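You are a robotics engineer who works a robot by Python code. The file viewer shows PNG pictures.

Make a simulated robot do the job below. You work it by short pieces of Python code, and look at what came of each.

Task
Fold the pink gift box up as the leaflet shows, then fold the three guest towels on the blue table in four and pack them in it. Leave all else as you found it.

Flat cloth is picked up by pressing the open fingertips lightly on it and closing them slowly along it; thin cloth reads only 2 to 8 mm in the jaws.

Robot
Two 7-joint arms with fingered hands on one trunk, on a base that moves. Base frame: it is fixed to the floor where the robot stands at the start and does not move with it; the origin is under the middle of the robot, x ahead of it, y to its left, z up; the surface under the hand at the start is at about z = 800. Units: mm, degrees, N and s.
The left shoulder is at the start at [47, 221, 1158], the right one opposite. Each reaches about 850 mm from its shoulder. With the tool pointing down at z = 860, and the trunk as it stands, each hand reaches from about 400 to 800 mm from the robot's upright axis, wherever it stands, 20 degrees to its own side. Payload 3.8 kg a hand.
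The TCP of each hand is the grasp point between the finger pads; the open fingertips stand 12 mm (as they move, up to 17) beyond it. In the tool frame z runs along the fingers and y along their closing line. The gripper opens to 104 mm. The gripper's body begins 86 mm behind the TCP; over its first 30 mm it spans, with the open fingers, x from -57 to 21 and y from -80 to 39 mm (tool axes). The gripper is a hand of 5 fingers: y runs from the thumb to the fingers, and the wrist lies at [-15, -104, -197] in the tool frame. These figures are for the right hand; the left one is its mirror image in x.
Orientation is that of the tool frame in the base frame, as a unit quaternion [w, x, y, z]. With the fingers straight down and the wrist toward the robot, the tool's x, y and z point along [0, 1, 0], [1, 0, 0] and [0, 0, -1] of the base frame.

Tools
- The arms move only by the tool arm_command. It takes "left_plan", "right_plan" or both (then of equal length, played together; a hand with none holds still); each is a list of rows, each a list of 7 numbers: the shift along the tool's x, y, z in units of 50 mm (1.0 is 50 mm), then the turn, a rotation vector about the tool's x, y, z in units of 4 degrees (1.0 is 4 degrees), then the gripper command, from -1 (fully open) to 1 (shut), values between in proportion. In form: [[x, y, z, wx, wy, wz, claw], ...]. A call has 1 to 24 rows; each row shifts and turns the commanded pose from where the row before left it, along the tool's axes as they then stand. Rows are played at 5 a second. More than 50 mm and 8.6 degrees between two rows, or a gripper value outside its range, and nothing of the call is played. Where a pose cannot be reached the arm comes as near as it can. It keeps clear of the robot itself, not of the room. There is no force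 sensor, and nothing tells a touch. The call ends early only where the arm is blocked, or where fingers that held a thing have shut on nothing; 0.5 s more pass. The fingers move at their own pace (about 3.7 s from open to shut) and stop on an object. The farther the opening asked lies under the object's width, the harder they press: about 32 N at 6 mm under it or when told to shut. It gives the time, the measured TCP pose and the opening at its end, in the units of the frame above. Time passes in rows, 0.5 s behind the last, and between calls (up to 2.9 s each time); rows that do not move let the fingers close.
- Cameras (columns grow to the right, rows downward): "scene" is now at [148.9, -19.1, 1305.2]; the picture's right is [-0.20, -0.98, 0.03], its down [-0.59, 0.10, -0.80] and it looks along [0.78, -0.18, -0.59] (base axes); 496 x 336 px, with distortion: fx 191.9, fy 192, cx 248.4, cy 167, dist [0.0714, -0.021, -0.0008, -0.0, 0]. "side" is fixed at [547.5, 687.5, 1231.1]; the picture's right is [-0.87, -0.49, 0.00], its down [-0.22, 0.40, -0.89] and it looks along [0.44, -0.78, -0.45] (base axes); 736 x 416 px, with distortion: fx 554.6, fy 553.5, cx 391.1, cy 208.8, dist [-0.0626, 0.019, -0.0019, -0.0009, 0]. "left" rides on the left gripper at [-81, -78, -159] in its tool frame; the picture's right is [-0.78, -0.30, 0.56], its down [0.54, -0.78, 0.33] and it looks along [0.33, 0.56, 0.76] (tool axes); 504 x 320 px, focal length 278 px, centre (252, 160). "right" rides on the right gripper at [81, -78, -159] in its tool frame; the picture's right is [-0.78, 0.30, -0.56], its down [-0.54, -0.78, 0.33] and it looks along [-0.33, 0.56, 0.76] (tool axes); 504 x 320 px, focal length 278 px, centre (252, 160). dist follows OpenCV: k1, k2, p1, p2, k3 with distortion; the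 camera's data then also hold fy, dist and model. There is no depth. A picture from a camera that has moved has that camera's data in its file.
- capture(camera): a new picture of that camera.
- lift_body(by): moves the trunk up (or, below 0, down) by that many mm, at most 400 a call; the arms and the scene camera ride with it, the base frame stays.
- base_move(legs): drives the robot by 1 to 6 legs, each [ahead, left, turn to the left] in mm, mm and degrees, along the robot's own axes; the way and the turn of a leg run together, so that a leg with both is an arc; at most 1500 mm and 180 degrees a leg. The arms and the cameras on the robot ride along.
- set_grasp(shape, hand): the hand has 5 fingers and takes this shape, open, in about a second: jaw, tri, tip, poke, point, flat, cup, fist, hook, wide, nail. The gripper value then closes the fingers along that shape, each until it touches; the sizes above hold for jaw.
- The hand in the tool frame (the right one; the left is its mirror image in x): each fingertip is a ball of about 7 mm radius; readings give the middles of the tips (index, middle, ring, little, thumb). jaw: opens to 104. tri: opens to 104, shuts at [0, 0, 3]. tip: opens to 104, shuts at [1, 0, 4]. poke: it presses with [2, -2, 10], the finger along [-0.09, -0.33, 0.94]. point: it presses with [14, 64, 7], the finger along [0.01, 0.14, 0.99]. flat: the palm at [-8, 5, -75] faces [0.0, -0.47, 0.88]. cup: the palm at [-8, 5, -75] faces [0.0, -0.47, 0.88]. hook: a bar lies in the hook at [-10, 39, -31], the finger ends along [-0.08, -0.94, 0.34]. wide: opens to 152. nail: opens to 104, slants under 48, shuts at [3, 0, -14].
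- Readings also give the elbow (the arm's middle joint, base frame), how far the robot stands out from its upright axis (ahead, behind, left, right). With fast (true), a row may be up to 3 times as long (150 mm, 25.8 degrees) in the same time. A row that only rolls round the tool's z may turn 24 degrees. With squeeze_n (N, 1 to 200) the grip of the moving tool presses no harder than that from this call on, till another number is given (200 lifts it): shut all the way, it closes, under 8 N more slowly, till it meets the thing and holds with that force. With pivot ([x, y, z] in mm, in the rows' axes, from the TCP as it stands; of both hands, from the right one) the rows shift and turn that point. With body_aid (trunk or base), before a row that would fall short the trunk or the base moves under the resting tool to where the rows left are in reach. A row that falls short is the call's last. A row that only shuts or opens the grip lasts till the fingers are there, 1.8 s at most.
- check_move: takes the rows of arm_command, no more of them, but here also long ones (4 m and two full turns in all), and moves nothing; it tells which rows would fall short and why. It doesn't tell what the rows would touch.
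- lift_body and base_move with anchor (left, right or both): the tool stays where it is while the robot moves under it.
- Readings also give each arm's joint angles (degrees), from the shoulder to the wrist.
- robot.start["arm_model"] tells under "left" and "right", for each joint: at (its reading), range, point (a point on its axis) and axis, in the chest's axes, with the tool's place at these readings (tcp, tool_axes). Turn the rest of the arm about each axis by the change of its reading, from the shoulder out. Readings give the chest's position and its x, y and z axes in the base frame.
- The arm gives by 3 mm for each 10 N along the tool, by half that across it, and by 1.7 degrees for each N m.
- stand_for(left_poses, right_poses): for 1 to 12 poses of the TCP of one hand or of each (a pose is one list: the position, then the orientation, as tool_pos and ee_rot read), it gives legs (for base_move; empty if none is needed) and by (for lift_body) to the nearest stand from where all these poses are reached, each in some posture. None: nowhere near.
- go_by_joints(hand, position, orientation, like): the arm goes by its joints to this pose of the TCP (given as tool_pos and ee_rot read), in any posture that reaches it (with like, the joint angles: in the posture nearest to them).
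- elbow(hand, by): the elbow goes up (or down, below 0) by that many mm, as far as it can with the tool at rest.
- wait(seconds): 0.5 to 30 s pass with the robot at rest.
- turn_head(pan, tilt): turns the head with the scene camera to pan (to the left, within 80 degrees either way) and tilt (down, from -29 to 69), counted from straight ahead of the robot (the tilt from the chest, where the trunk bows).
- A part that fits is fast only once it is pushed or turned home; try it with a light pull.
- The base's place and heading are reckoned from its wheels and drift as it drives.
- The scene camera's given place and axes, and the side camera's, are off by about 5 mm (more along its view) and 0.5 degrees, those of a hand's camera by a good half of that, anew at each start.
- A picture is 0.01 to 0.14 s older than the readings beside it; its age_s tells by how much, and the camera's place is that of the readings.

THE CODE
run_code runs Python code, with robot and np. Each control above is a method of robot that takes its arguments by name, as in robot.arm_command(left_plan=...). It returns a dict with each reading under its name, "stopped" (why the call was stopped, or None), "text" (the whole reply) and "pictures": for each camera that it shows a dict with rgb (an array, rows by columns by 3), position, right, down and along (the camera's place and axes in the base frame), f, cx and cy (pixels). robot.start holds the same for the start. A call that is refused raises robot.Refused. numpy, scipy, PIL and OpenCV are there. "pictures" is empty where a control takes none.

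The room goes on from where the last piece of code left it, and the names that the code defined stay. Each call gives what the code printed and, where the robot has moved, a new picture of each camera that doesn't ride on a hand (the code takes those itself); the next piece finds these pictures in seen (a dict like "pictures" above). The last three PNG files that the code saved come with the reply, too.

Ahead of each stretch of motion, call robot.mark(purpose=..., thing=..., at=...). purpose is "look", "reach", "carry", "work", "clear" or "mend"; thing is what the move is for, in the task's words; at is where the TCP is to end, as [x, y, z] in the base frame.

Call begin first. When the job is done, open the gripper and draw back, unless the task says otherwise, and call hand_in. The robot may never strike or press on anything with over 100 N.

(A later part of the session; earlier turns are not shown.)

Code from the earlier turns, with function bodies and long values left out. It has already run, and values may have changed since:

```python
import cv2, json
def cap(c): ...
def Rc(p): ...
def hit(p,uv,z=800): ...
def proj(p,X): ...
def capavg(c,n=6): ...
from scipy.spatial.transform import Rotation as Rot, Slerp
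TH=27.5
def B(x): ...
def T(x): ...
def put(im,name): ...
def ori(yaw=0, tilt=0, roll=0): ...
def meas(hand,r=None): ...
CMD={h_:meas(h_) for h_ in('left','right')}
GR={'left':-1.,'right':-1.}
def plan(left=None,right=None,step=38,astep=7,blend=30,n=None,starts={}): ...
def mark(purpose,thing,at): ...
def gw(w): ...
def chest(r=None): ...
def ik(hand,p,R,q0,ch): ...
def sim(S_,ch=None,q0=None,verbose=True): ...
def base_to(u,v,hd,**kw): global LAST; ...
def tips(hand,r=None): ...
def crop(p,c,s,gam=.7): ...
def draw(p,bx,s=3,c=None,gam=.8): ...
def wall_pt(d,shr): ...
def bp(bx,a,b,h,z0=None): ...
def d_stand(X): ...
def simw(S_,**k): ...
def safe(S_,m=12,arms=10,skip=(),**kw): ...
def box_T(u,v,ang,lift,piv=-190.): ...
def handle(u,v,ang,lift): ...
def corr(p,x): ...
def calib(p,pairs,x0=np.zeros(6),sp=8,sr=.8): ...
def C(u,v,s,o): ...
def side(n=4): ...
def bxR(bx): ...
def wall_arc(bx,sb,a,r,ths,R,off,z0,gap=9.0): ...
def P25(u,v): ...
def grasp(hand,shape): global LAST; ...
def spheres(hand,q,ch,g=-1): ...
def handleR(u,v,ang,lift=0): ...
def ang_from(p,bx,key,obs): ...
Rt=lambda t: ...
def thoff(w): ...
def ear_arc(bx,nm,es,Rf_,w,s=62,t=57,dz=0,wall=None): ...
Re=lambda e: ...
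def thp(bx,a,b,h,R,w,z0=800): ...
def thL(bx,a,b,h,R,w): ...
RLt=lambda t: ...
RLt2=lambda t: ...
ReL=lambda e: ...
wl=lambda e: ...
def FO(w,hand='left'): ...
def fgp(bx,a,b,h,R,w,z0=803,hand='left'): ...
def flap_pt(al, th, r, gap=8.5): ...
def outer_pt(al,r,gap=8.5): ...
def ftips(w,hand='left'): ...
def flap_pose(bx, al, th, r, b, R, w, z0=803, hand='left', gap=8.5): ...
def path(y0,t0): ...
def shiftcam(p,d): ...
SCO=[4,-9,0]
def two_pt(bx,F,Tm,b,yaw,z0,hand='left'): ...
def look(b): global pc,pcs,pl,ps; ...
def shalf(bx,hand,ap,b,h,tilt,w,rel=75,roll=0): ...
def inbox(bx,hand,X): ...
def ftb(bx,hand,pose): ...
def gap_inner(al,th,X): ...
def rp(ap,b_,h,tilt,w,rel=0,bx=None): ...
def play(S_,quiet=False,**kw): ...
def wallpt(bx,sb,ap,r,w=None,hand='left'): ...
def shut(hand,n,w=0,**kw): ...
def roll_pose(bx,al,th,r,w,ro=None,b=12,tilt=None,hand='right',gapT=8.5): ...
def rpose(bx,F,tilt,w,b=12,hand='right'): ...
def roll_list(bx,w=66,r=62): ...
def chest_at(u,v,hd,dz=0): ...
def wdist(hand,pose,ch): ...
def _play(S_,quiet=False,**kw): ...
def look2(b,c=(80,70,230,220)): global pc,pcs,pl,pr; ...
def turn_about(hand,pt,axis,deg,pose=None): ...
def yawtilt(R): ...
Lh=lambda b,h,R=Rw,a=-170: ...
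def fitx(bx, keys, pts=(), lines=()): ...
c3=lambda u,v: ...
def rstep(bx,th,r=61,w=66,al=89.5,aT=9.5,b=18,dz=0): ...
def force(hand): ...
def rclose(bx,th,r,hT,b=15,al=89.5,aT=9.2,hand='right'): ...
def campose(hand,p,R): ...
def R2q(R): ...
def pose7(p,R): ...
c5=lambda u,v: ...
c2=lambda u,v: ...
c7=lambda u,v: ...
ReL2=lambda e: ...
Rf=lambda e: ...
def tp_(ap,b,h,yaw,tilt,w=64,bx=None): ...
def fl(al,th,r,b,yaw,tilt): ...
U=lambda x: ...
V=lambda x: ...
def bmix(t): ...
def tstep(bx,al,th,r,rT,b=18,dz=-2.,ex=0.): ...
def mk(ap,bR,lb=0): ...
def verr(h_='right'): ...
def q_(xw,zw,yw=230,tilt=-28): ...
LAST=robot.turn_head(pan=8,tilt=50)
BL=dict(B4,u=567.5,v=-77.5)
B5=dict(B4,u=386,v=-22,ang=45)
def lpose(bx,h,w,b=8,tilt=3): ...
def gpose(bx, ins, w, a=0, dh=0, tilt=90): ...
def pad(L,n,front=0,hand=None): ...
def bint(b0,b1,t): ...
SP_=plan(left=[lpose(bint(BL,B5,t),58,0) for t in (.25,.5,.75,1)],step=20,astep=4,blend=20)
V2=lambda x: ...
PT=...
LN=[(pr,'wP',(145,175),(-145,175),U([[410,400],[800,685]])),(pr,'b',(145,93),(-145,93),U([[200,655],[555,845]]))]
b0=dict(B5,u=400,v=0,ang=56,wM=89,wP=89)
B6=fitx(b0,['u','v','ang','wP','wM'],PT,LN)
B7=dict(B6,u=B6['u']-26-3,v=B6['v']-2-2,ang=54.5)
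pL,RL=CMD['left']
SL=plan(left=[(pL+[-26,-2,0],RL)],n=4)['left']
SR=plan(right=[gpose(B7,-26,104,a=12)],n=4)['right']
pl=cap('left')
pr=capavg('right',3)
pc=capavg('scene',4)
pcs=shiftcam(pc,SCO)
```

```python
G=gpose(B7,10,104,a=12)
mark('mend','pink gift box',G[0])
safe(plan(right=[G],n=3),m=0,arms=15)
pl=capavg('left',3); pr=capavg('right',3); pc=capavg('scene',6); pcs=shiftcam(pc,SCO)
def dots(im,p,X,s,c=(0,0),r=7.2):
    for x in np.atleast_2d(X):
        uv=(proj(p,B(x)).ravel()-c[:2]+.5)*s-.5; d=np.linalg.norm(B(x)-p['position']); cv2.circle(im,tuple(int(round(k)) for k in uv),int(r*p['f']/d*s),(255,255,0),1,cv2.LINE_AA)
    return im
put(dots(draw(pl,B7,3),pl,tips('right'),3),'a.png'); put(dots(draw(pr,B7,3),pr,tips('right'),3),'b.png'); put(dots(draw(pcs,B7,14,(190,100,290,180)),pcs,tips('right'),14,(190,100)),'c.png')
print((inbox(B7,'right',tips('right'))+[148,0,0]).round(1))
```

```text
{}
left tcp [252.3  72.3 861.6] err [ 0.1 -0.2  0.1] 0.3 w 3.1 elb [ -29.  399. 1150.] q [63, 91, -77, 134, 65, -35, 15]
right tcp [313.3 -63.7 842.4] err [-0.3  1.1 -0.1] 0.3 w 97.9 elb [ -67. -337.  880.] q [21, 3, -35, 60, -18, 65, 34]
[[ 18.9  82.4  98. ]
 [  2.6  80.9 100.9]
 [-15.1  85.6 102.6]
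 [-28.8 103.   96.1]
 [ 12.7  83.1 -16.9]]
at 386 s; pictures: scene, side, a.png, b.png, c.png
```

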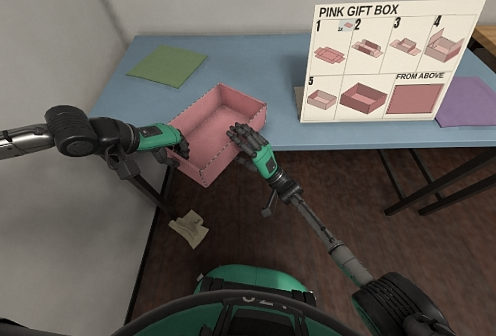

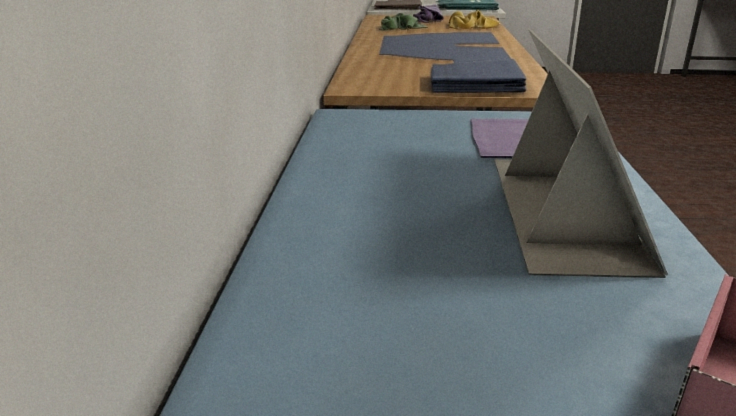

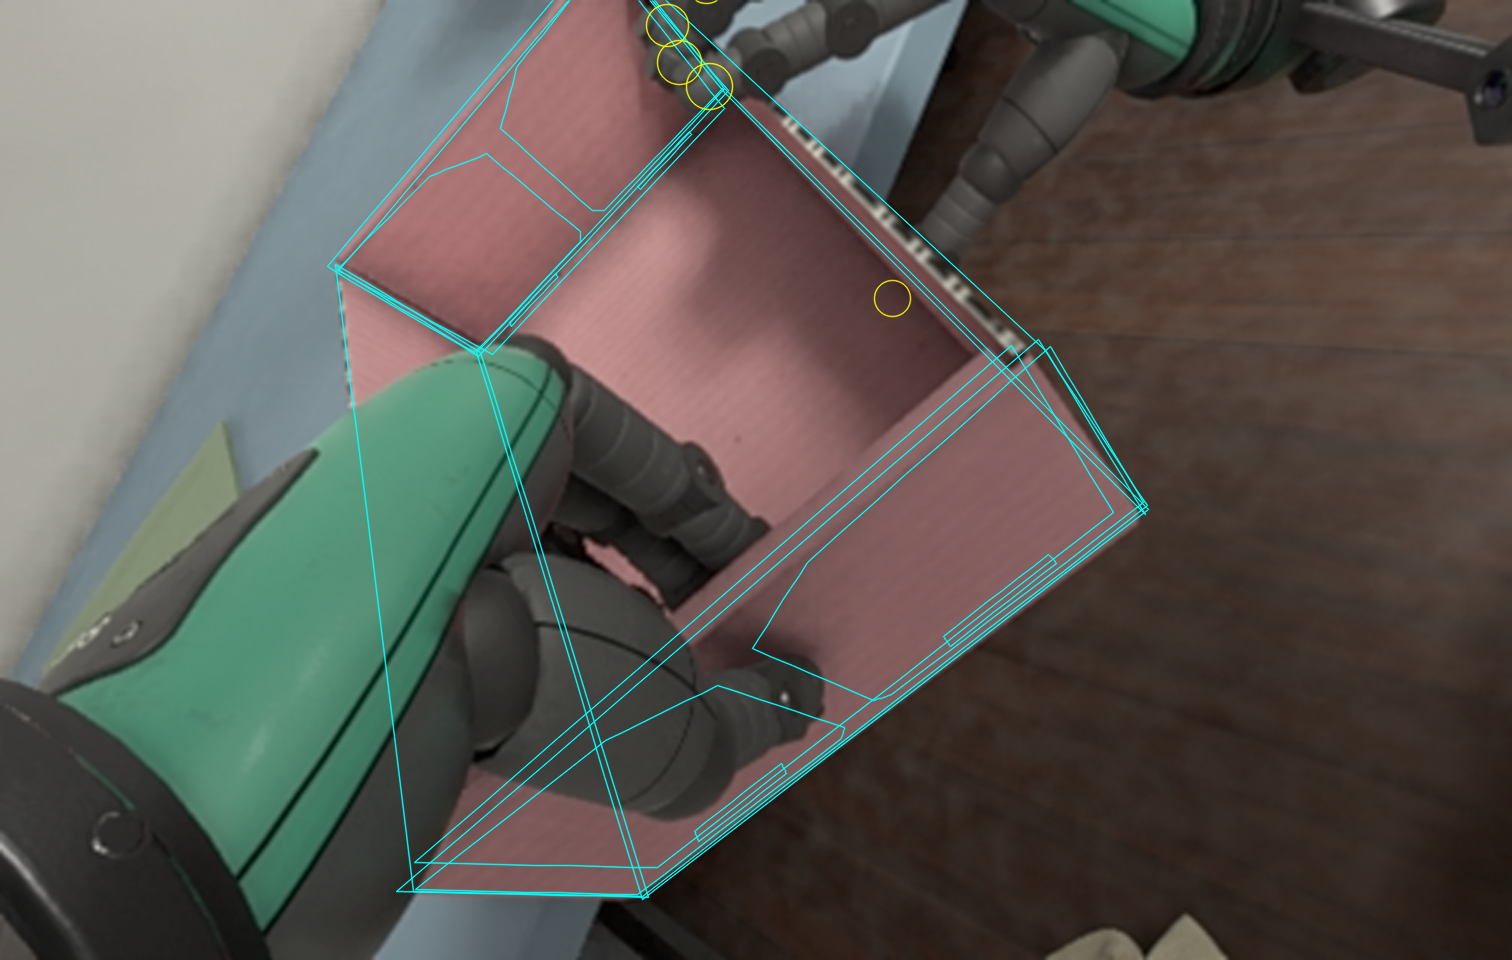

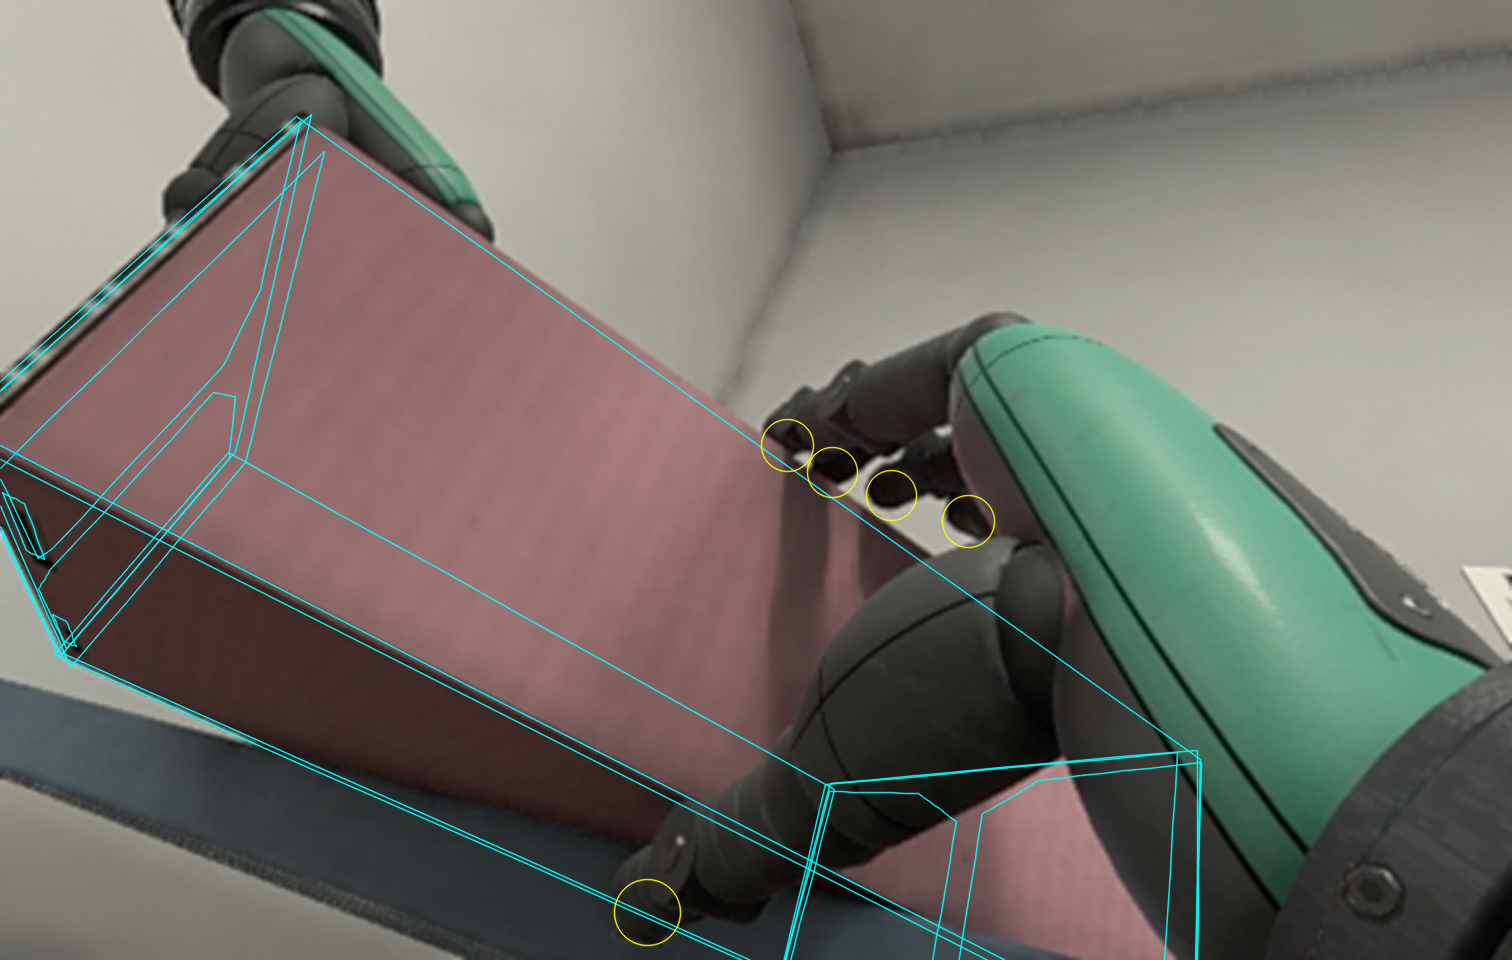

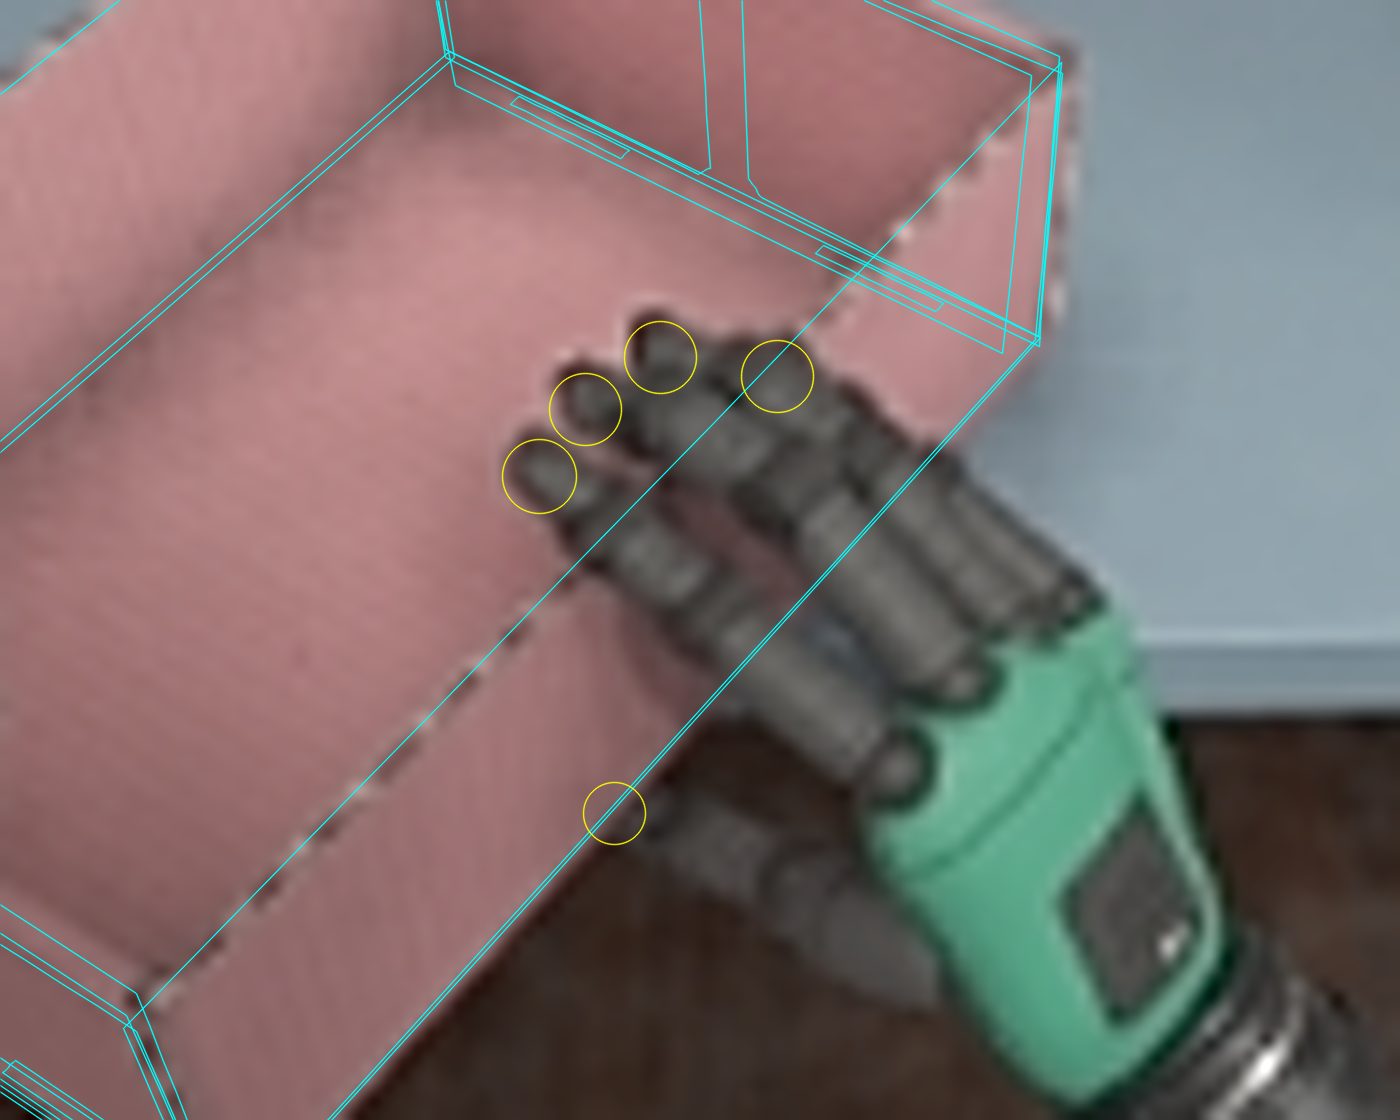

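```python
shut('right',20)
print(LAST['right_fingertips'])
pl=capavg('left',3); pr=capavg('right',3); pc=capavg('scene',6); pcs=shiftcam(pc,SCO)
put(dots(draw(pl,B7,3),pl,tips('right'),3),'a.png'); put(dots(draw(pr,B7,3),pr,tips('right'),3),'b.png'); put(dots(draw(pcs,B7,14,(190,100,290,180)),pcs,tips('right'),14,(190,100)),'c.png')
print((inbox(B7,'right',tips('right'))+[148,0,0]).round(1))
```

```text
left tcp [252.1  72.1 862. ] err [-0.1 -0.4  0.5] 0.3 w 3.0 elb [ -29.  399. 1150.] q [63, 91, -77, 134, 65, -35, 15]
right tcp [313.  -64.2 842.7] err [-0.6  0.7  0.2] 0.5 w 77.9 elb [ -68. -339.  880.] q [21, 3, -35, 60, -18, 65, 34]
[[6.1, 41.3, 3.5], [-11.1, 33.3, 3.1], [-27.0, 40.2, -0.2], [-42.9, 44.8, -13.3], [0.1, -50.3, 4.0]]
[[ 19.3  82.2  83.4]
 [  2.   82.6  75.6]
 [-13.8  86.   82.6]
 [-29.7  99.1  87.4]
 [ 12.5  81.9  -8.1]]
at 391 s; pictures: scene, side, a.png, b.png, c.png
```

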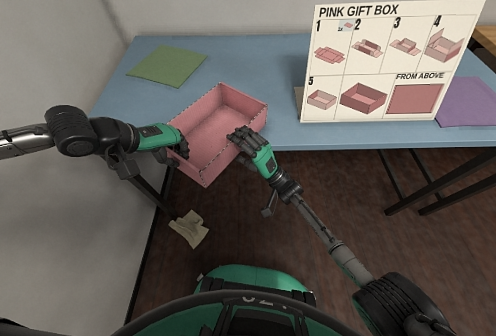

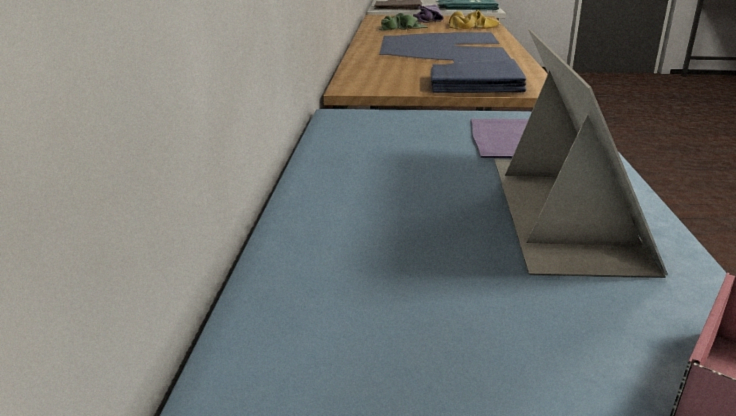

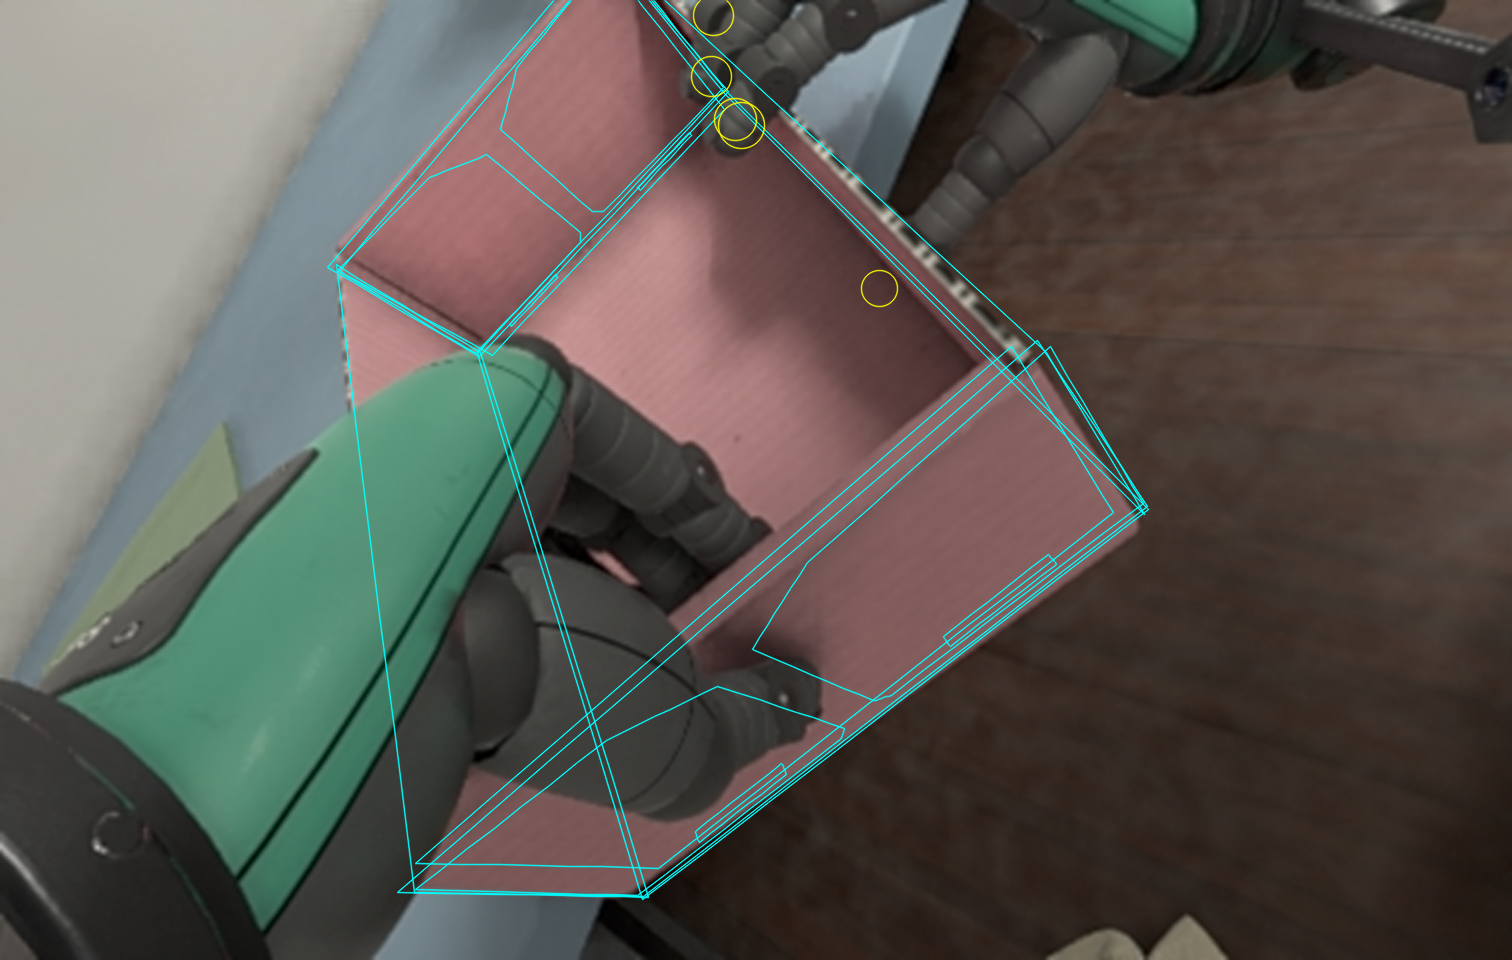

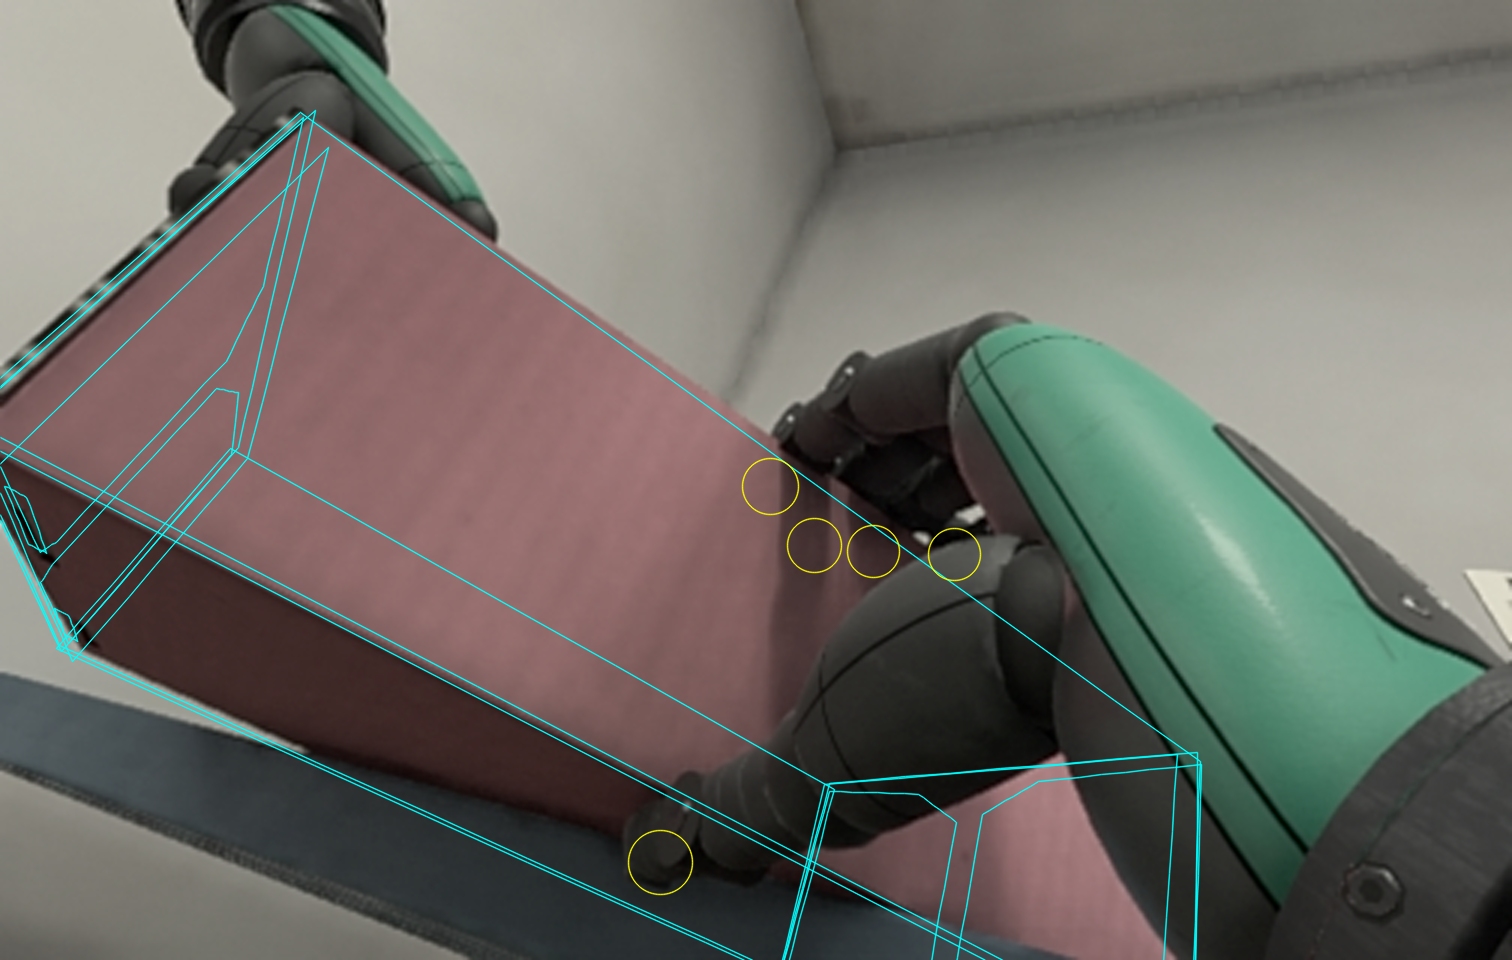

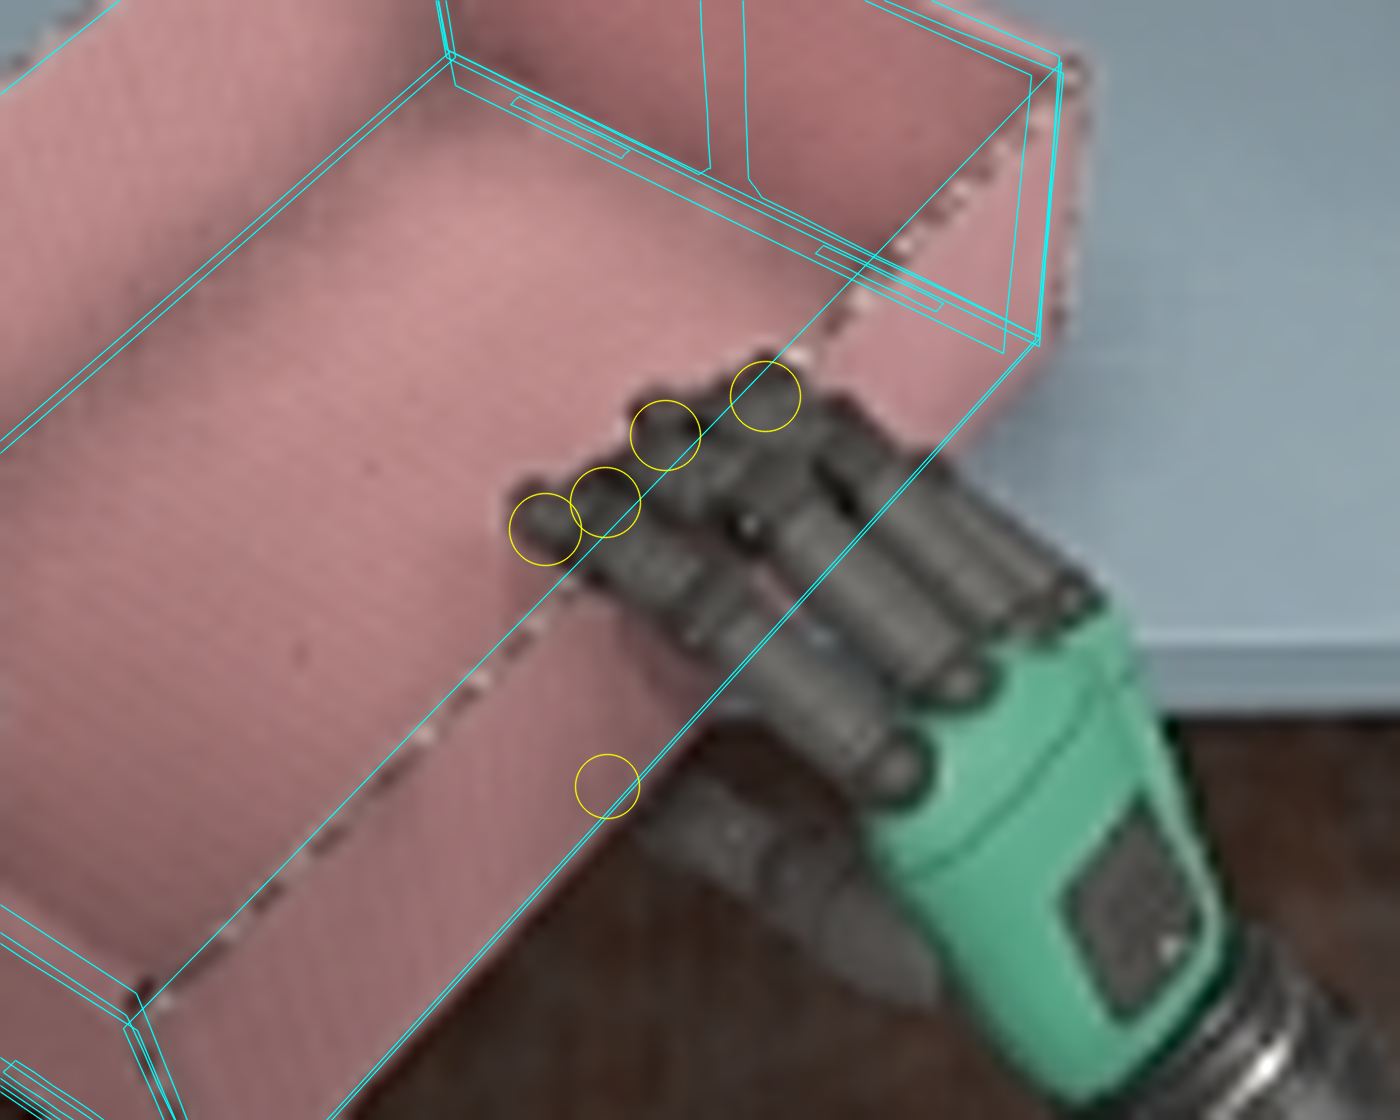

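```python
pL,RL=CMD['left']
rows=[(pL,RL,gw(w)) for w in (20,30,36)]+plan(left=[(pL+[0,0,55],RL,gw(44)),(pL+[-10,25,90],RL,gw(50))],step=25,starts={'left':(pL,RL,gw(36))})['left']
mark('clear','pink gift box',rows[-1][0])
safe({'left':rows},m=0,arms=15)
print(LAST['right_fingertips'])
pl=capavg('left',2); pr=capavg('right',3); pc=capavg('scene',4); pcs=shiftcam(pc,SCO)
put(dots(draw(pl,B7,3),pl,tips('right'),3),'a.png'); put(dots(draw(pr,B7,3),pr,tips('right'),3),'b.png'); put(draw(pcs,B7,7,(120,50,320,220)),'c.png')
```

```text
{'left wall': 10}
left tcp [241.1  97.2 951.7] err [-1.  -0.3  0.2] 0.2 w 48.8 elb [ -76.  405. 1178.] q [74, 101, -71, 139, 88, -44, 2]
right tcp [313.1 -64.3 842.9] err [-0.5  0.5  0.4] 0.4 w 76.8 elb [ -69. -339.  878.] q [21, 4, -35, 61, -18, 65, 34]
[[6.1, 41.3, 3.5], [-10.6, 32.2, 4.8], [-27.0, 40.2, -0.2], [-42.9, 44.8, -13.3], [0.1, -50.3, 4.0]]
at 394 s; pictures: scene, side, a.png, b.png, c.png
```

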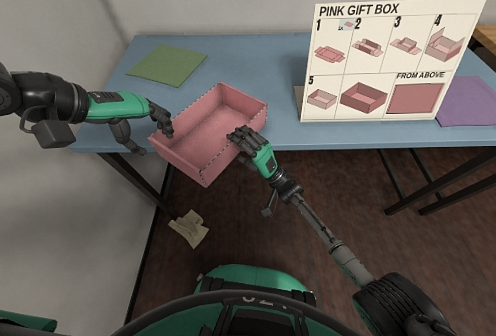

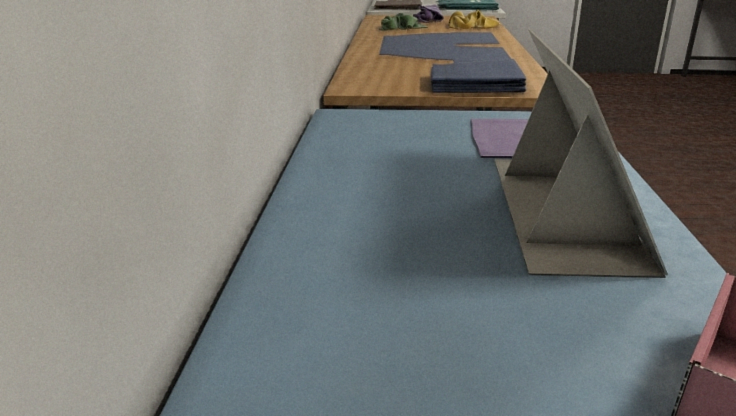

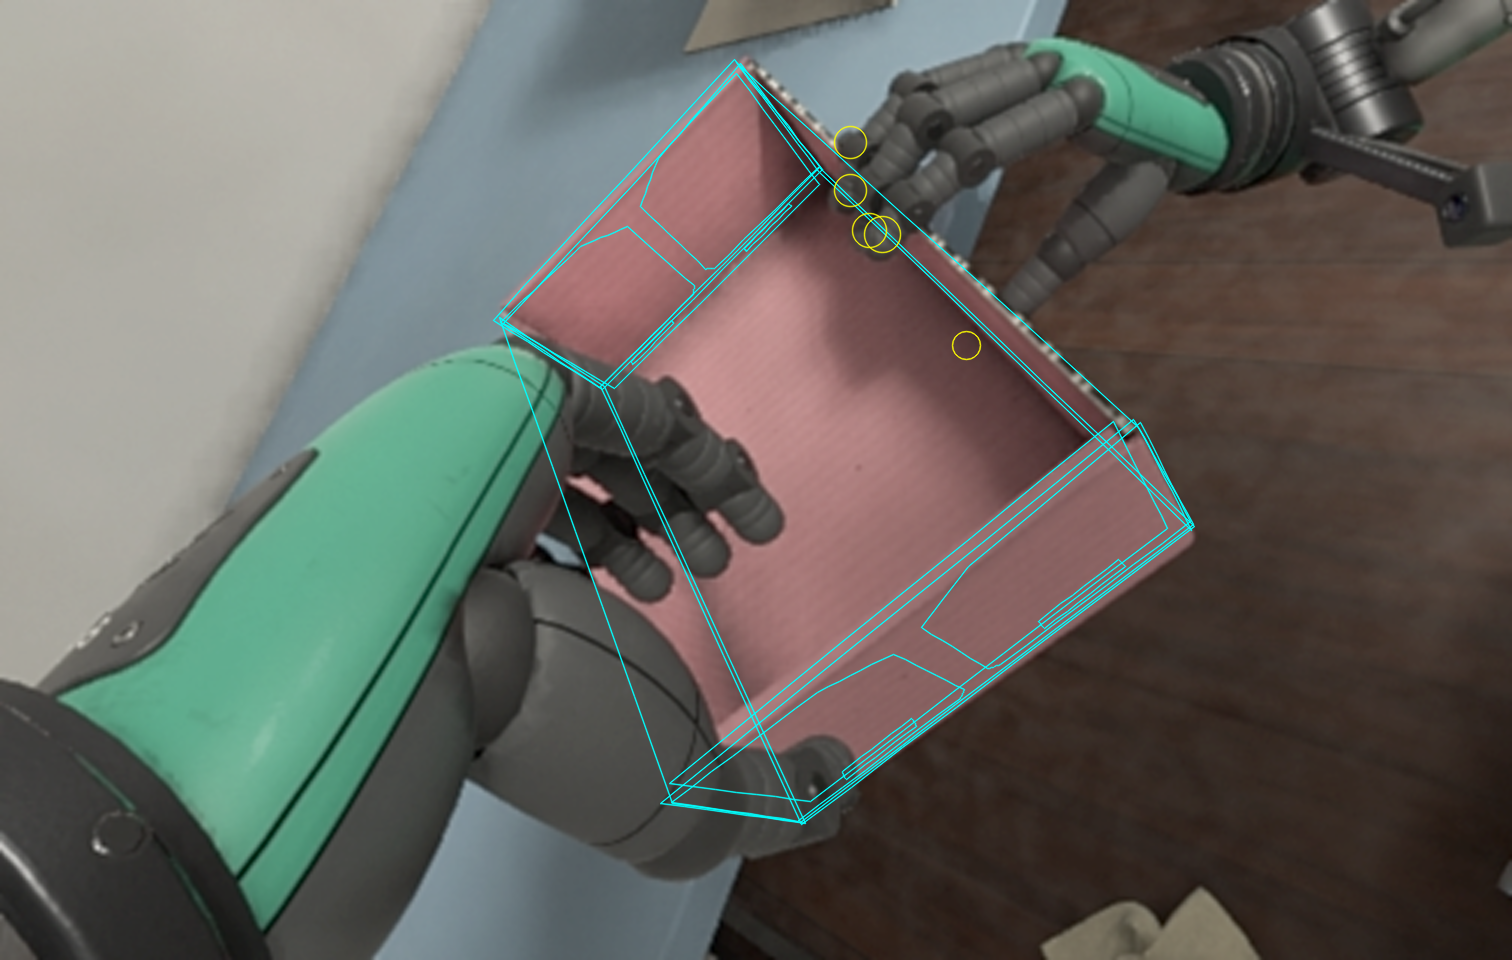

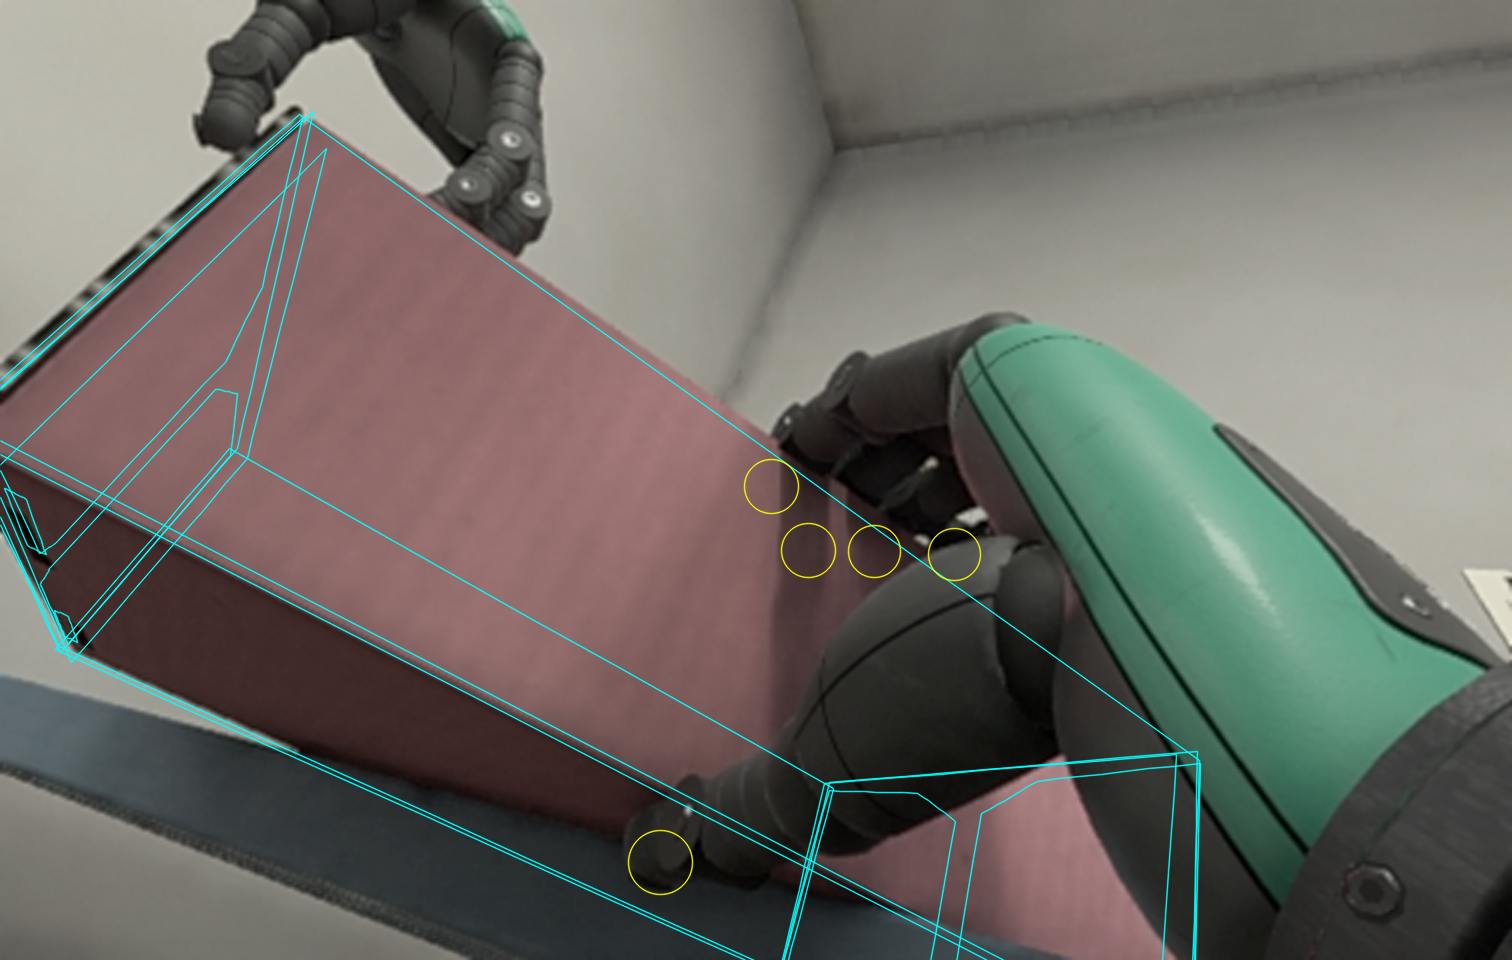

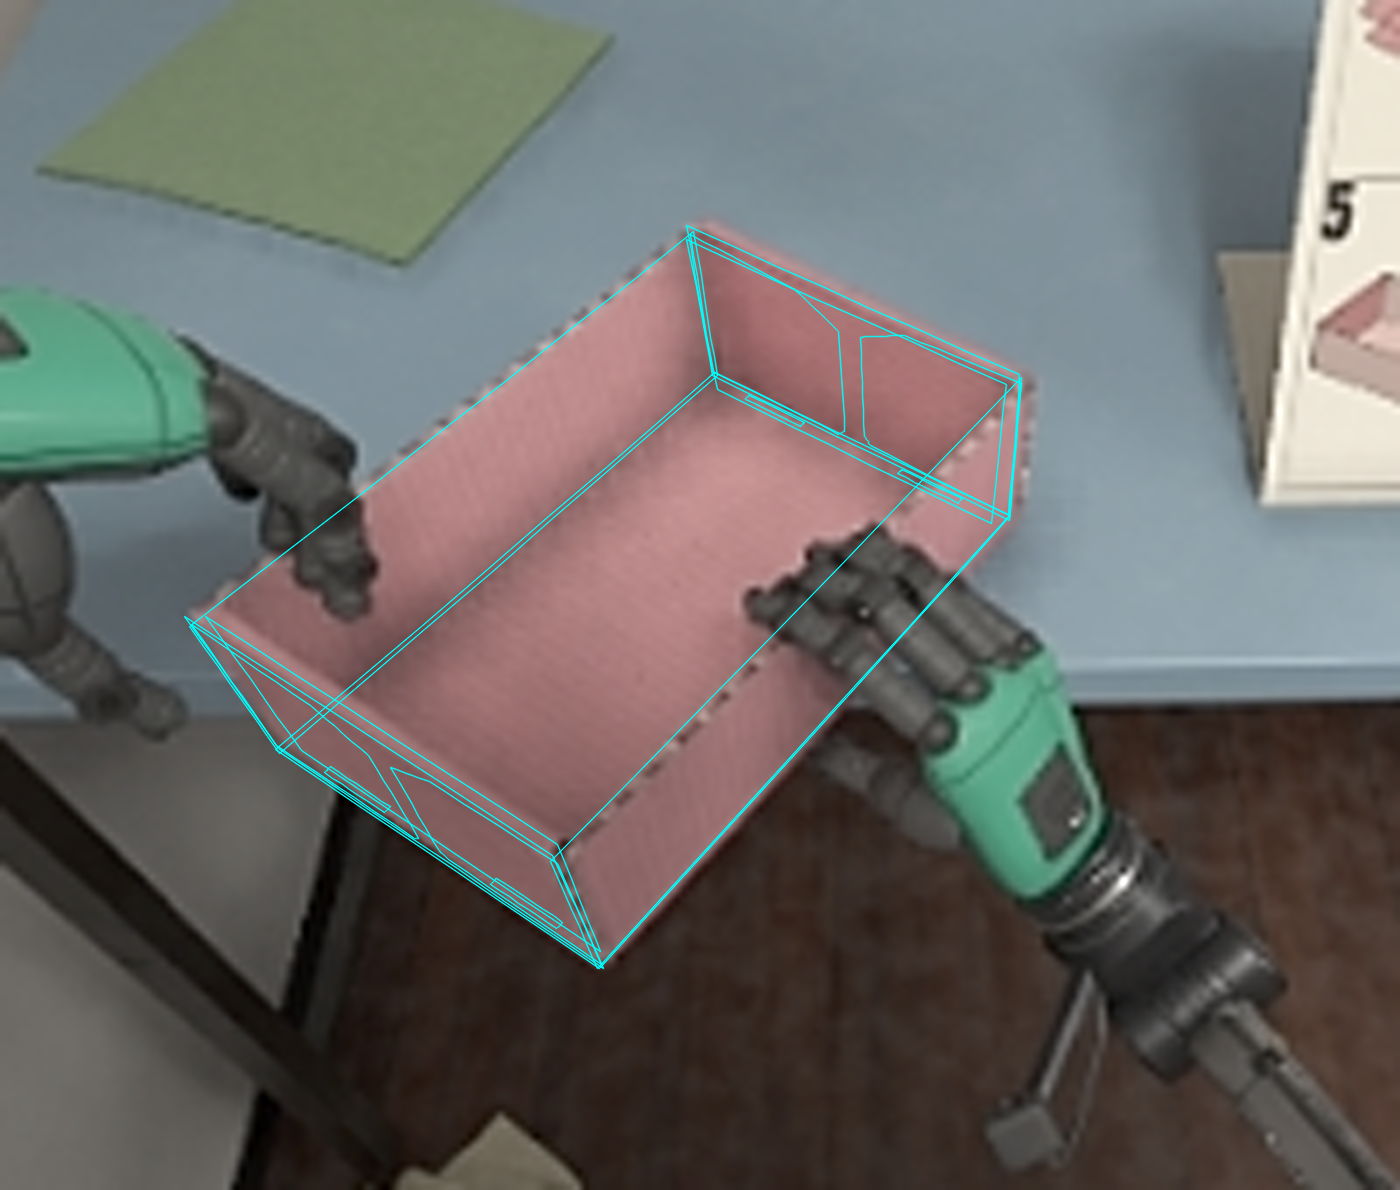

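```python
PT=[(pr,'wP',(145,175),U([303,118])),(pr,'b',(149,-93),U([62,642])),(pl,'wM',(-145,-175),U([502,308])),(pl,'wP',(-145,175),U([747,62])),(pl,'wP',(145,175),U([1131,428])),(pl,'b',(149,93),U([1193,541])),(pcs,'wM',(-145,-175),V2([692,228])),(pcs,'wP',(-145,175),V2([1030,380])),(pcs,'b',(149,93),V2([606,968])),(pcs,'wP',(145,175),V2([565,848])),(pcs,'wM',(145,-175),V2([200,608]))]
LN=[(pr,'wP',(145,175),(-145,175),U([[520,258],[775,437]])),(pr,'b',(145,93),(-145,93),U([[100,503],[640,782]])),(pr,'b',(145,-93),(-145,-93),U([[295,748]]))]
B8=fitx(dict(B7,roll=0,lift=0),['u','v','z','ang','roll','lift'],PT,LN)
def inhand(bx):
    p,R=meas('right'); return (R.T@(np.array([bx['u'],bx['v'],bx['z']])-p), R.T@bxR(bx).T)
BH=inhand(B8); print(BH[0].round(1)); print(BH[1].round(3))
CORN=np.array([[a,b,h] for a in (149,-149) for b in (93.5,-93.5) for h in (-3,82)],float)
def corners(ps,BH_=None): 
    o,Rb=BH_ or BH; return ps[0]+(o+CORN@Rb.T)@ps[1].T
print(corners((np.zeros(3),np.eye(3))).round())
x0,y0,a0=LAST['robot x, y, heading']
def rel(f,l,z,yaw=0,tilt=0,roll=0,b=None):
    if b is None: x,y,a=LAST['robot x, y, heading']; b=(*T([x,y,0])[:2],a-TH)
    return (np.array([b[0],b[1],0])+Rot.from_euler('z',b[2],degrees=True).apply([f,l,z]),ori(b[2]+yaw,tilt,roll))
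pR=CMD['right'][0]
WR=[(pR+[0,0,45],ori(54,88)),(pR+[35,-10,130],ori(42,55)),(np.array([385,-110,1025.]),ori(25,3))]
SR=plan(right=WR,step=22,astep=5,blend=30)['right']
WL=[(CMD['left'][0]+[-50,50,-30],ori(-62,8)),rel(270,190,690,-80,10)]
SL=plan(left=WL,step=35,astep=7,blend=40)['left']; print(len(SR),len(SL))
n=len(SR)+3; S24={'right':pad(SR,n,3,'right'),'left':pad(SL,n,0,'left')}
q=sim(S24)
for ps in SR[::3]+SR[-1:]: c=corners(ps); print(c.min(0).round(),c.max(0).round(),round(d_stand(c).min()))
```

```text
{'u': 372.8, 'v': -2.3, 'z': 804.1, 'ang': 53.5, 'roll': -0.9, 'lift': 0.0} res px [-0.2  1.4  1.6  0.  -0.   1.  -0.1 -0.7  1.1 -0.7  1.2 -2.1  0.9  0.5
 -0.9  1.3 -2.   0.7 -1.8  1.6 -0.7  0.8 -4.3 -4.7  0.6  1.6  0.6]
[-12.2 -38.7  85.3]
[[ 1.     0.016 -0.006]
 [ 0.006 -0.018  1.   ]
 [ 0.015 -1.    -0.018]]
[[ 138.  -42.   -6.]
 [ 138.   43.   -7.]
 [ 135.  -39.  181.]
 [ 135.   46.  180.]
 [-160.  -44.  -10.]
 [-160.   41.  -12.]
 [-163.  -41.  177.]
 [-163.   44.  175.]]
21 11
24 rows {'left ik': (0, 23, ''), 'left stand': (400, 23, 'fing'), 'left table': (150, 7, 'knuck'), 'left wall': (9, 5, 'upper'), 'right ik': (0, 23, ''), 'right stand': (178, 0, 'knuck'), 'right table': (53, 2, 'wrist'), 'right wall': (520, 23, 'cam'), 'arms': (162, 5, 'fing/fing')}
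   right [100.  22. -83.  92.  67. -66.  41.] elbow [ 108. -445. 1171.]
   left [  62.   79. -110.  117.  129.  -18.  -95.] elbow [   9.  381. 1100.]
[ 198. -168.  811.] [548. 161. 900.] 114
[ 207. -183.  835.] [564. 161. 955.] 105
[ 222. -203.  833.] [578. 153. 990.] 97
[ 236. -222.  827.] [ 580.  135. 1013.] 98
[ 249. -240.  820.] [ 569.  110. 1026.] 104
[ 263. -256.  821.] [ 547.   81. 1033.] 72
[ 280. -269.  836.] [ 517.   50. 1035.] 30
[ 288. -274.  842.] [ 502.   36. 1039.] 36
at 394 s; pictures: none, as the robot has not moved
```

```python
def boxgap(S_,q0=None,ch=None):
    # least distance of the left arm's spheres to the held box
    ch=ch or chest(); q=np.array((q0 or {}).get('left',LAST['left_joint angles']),float); w=1e9
    for i,ps in enumerate(S_['right']):
        if 'left' in S_: q,_=ik('left',S_['left'][i][0],S_['left'][i][1],q,ch)
        X,nm=spheres('left',q,ch,GR['left']); L=((X[:,:3]-ps[0])@ps[1]-BH[0])@BH[1]
        d=np.linalg.norm(np.maximum(0,np.abs(L-[0,0,39.5])-[149,93.5,42.5]),axis=1)-X[:,3]; w=min(w,d.min())
    return round(w)
WL=[(CMD['left'][0]+[-70,70,-20],ori(-45,8)),rel(230,385,560,-25,8)]
SL=plan(left=WL,step=38,astep=7,blend=50)['left']; n=len(SL)
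SR=plan(right=[(pR+[0,0,25],None),(pR+[-20,-25,45],ori(50,88))],n=n-5,blend=15)['right']
S24={'right':pad(SR,n,5,'right'),'left':SL}
q=sim(S24); print('box gap',boxgap(S24))
b0=(*T([*LAST['robot x, y, heading'][:2],0])[:2],LAST['robot x, y, heading'][2]-TH)
c0=Rot.from_euler('z',-b0[2],degrees=True).apply(corners(SR[-1])-[b0[0],b0[1],0])
def arc(b0,b1,t):
    th=np.radians(b1[2]-b0[2]); d=Rot.from_euler('z',-b0[2],degrees=True).apply([b1[0]-b0[0],b1[1]-b0[1],0])[:2]
    M=lambda a:np.array([[np.sin(a),np.cos(a)-1],[1-np.cos(a),np.sin(a)]])/th
    x=M(th*t)@np.linalg.solve(M(th),d); x=Rot.from_euler('z',b0[2],degrees=True).apply([*x,0]); return (b0[0]+x[0],b0[1]+x[1],b0[2]+np.degrees(th)*t)
for t in np.linspace(0,1,7):
    b=arc(b0,(-170,-350,90),t); c=Rot.from_euler('z',b[2],degrees=True).apply(c0)+[b[0],b[1],0]; print(np.round(b),c.min(0).round(),c.max(0).round(),round(d_stand(c).min()))
```

```text
14 rows {'left ik': (-277, 13, ''), 'left stand': (430, 0, 'fing'), 'left table': (100, 11, 'knuck'), 'left wall': (11, 0, 'upper'), 'right ik': (0, 13, ''), 'right stand': (178, 0, 'knuck'), 'right table': (53, 5, 'wrist'), 'right wall': (521, 6, 'fing'), 'arms': (170, 0, 'fing/fing')}
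   right [ 11.  11. -33.  84. -18.  51.  36.] elbow [-121. -371.  870.]
   left [ 120.  127. -146.  104.  163.  -11. -130.] elbow [-201.  373. 1072.]
box gap 51
[-175. -102.   -8.] [ 183. -202.  841.] [532. 136. 930.] 92
[-205. -138.    8.] [112. -69. 841.] [461. 226. 930.] 223
[-224. -181.   24.] [ 26.  51. 841.] [348. 280. 930.] 355
[-229. -227.   41.] [-95. 106. 841.] [228. 336. 930.] 482
[-222. -273.   57.] [-239.   92.  841.] [110. 388. 930.] 598
[-201. -315.   74.] [-370.   52.  841.] [-21. 391. 930.] 703
[-170. -350.   90.] [-475.  -10.  841.] [-157.  343.  930.] 794
at 394 s; pictures: none, as the robot has not moved
```

```python
SR=plan(right=[(pR+[0,0,20],None),(pR+[-15,-30,32],ori(51,88))],n=3,blend=10)
print('box gap',boxgap(SR))
mark('mend','beige guest towel',SR['right'][-1][0])
safe(SR,m=0,arms=15,squeeze_n=20)
print(LAST['right_fingertips'])
if abs(LAST['right_width']-77)<6:
    mark('mend','beige guest towel',np.array([-260,130,875.]))
    base_to(-170,-340,90)
    print(LAST['right_fingertips'])
pl=cap('left'); pr=cap('right'); pc=capavg('scene',4); pcs=shiftcam(pc,SCO)
put(crop(pr,(0,0,504,320),2,.8),'b.png'); put(crop(pcs,(0,0,496,336),3,.6),'c.png')
```

```text
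box gap 27
{}
left tcp [241.6  97.1 952.1] err [-0.5 -0.4  0.6] 0.1 w 49.3 elb [ -75.  404. 1178.] q [74, 101, -71, 139, 88, -44, 2]
right tcp [297.7 -95.1 875.3] err [-0.9 -0.3  0.8] 0.1 w 75.9 elb [-112. -372.  871.] q [13, 11, -33, 80, -17, 54, 36]
[[4.2, 40.9, 4.1], [-10.6, 32.2, 4.8], [-27.0, 40.2, -0.2], [-42.1, 44.1, -13.4], [0.1, -50.3, 4.0]]
leg [-172.2 -208.1] 98.4
base [-166.1 -340.3    0. ] 87.6 None [500.0, 340.0, 580.0, 330.0]
left tcp [-406.9   52.1  951.3] err [0. 0. 0.] 0.0 w 49.4 elb [-678. -296. 1178.] q [74, 101, -71, 139, 88, -44, 2]
right tcp [-221.9  128.4  874.7] err [0. 0. 0.] 0.0 w 77.0 elb [  97. -250.  871.] q [13, 11, -33, 79, -17, 54, 36]
[[6.5, 41.6, 5.5], [-10.6, 32.2, 4.8], [-27.0, 40.2, -0.2], [-42.1, 44.1, -13.4], [0.1, -50.3, 4.0]]
at 400 s; pictures: scene, side, b.png, c.png
```

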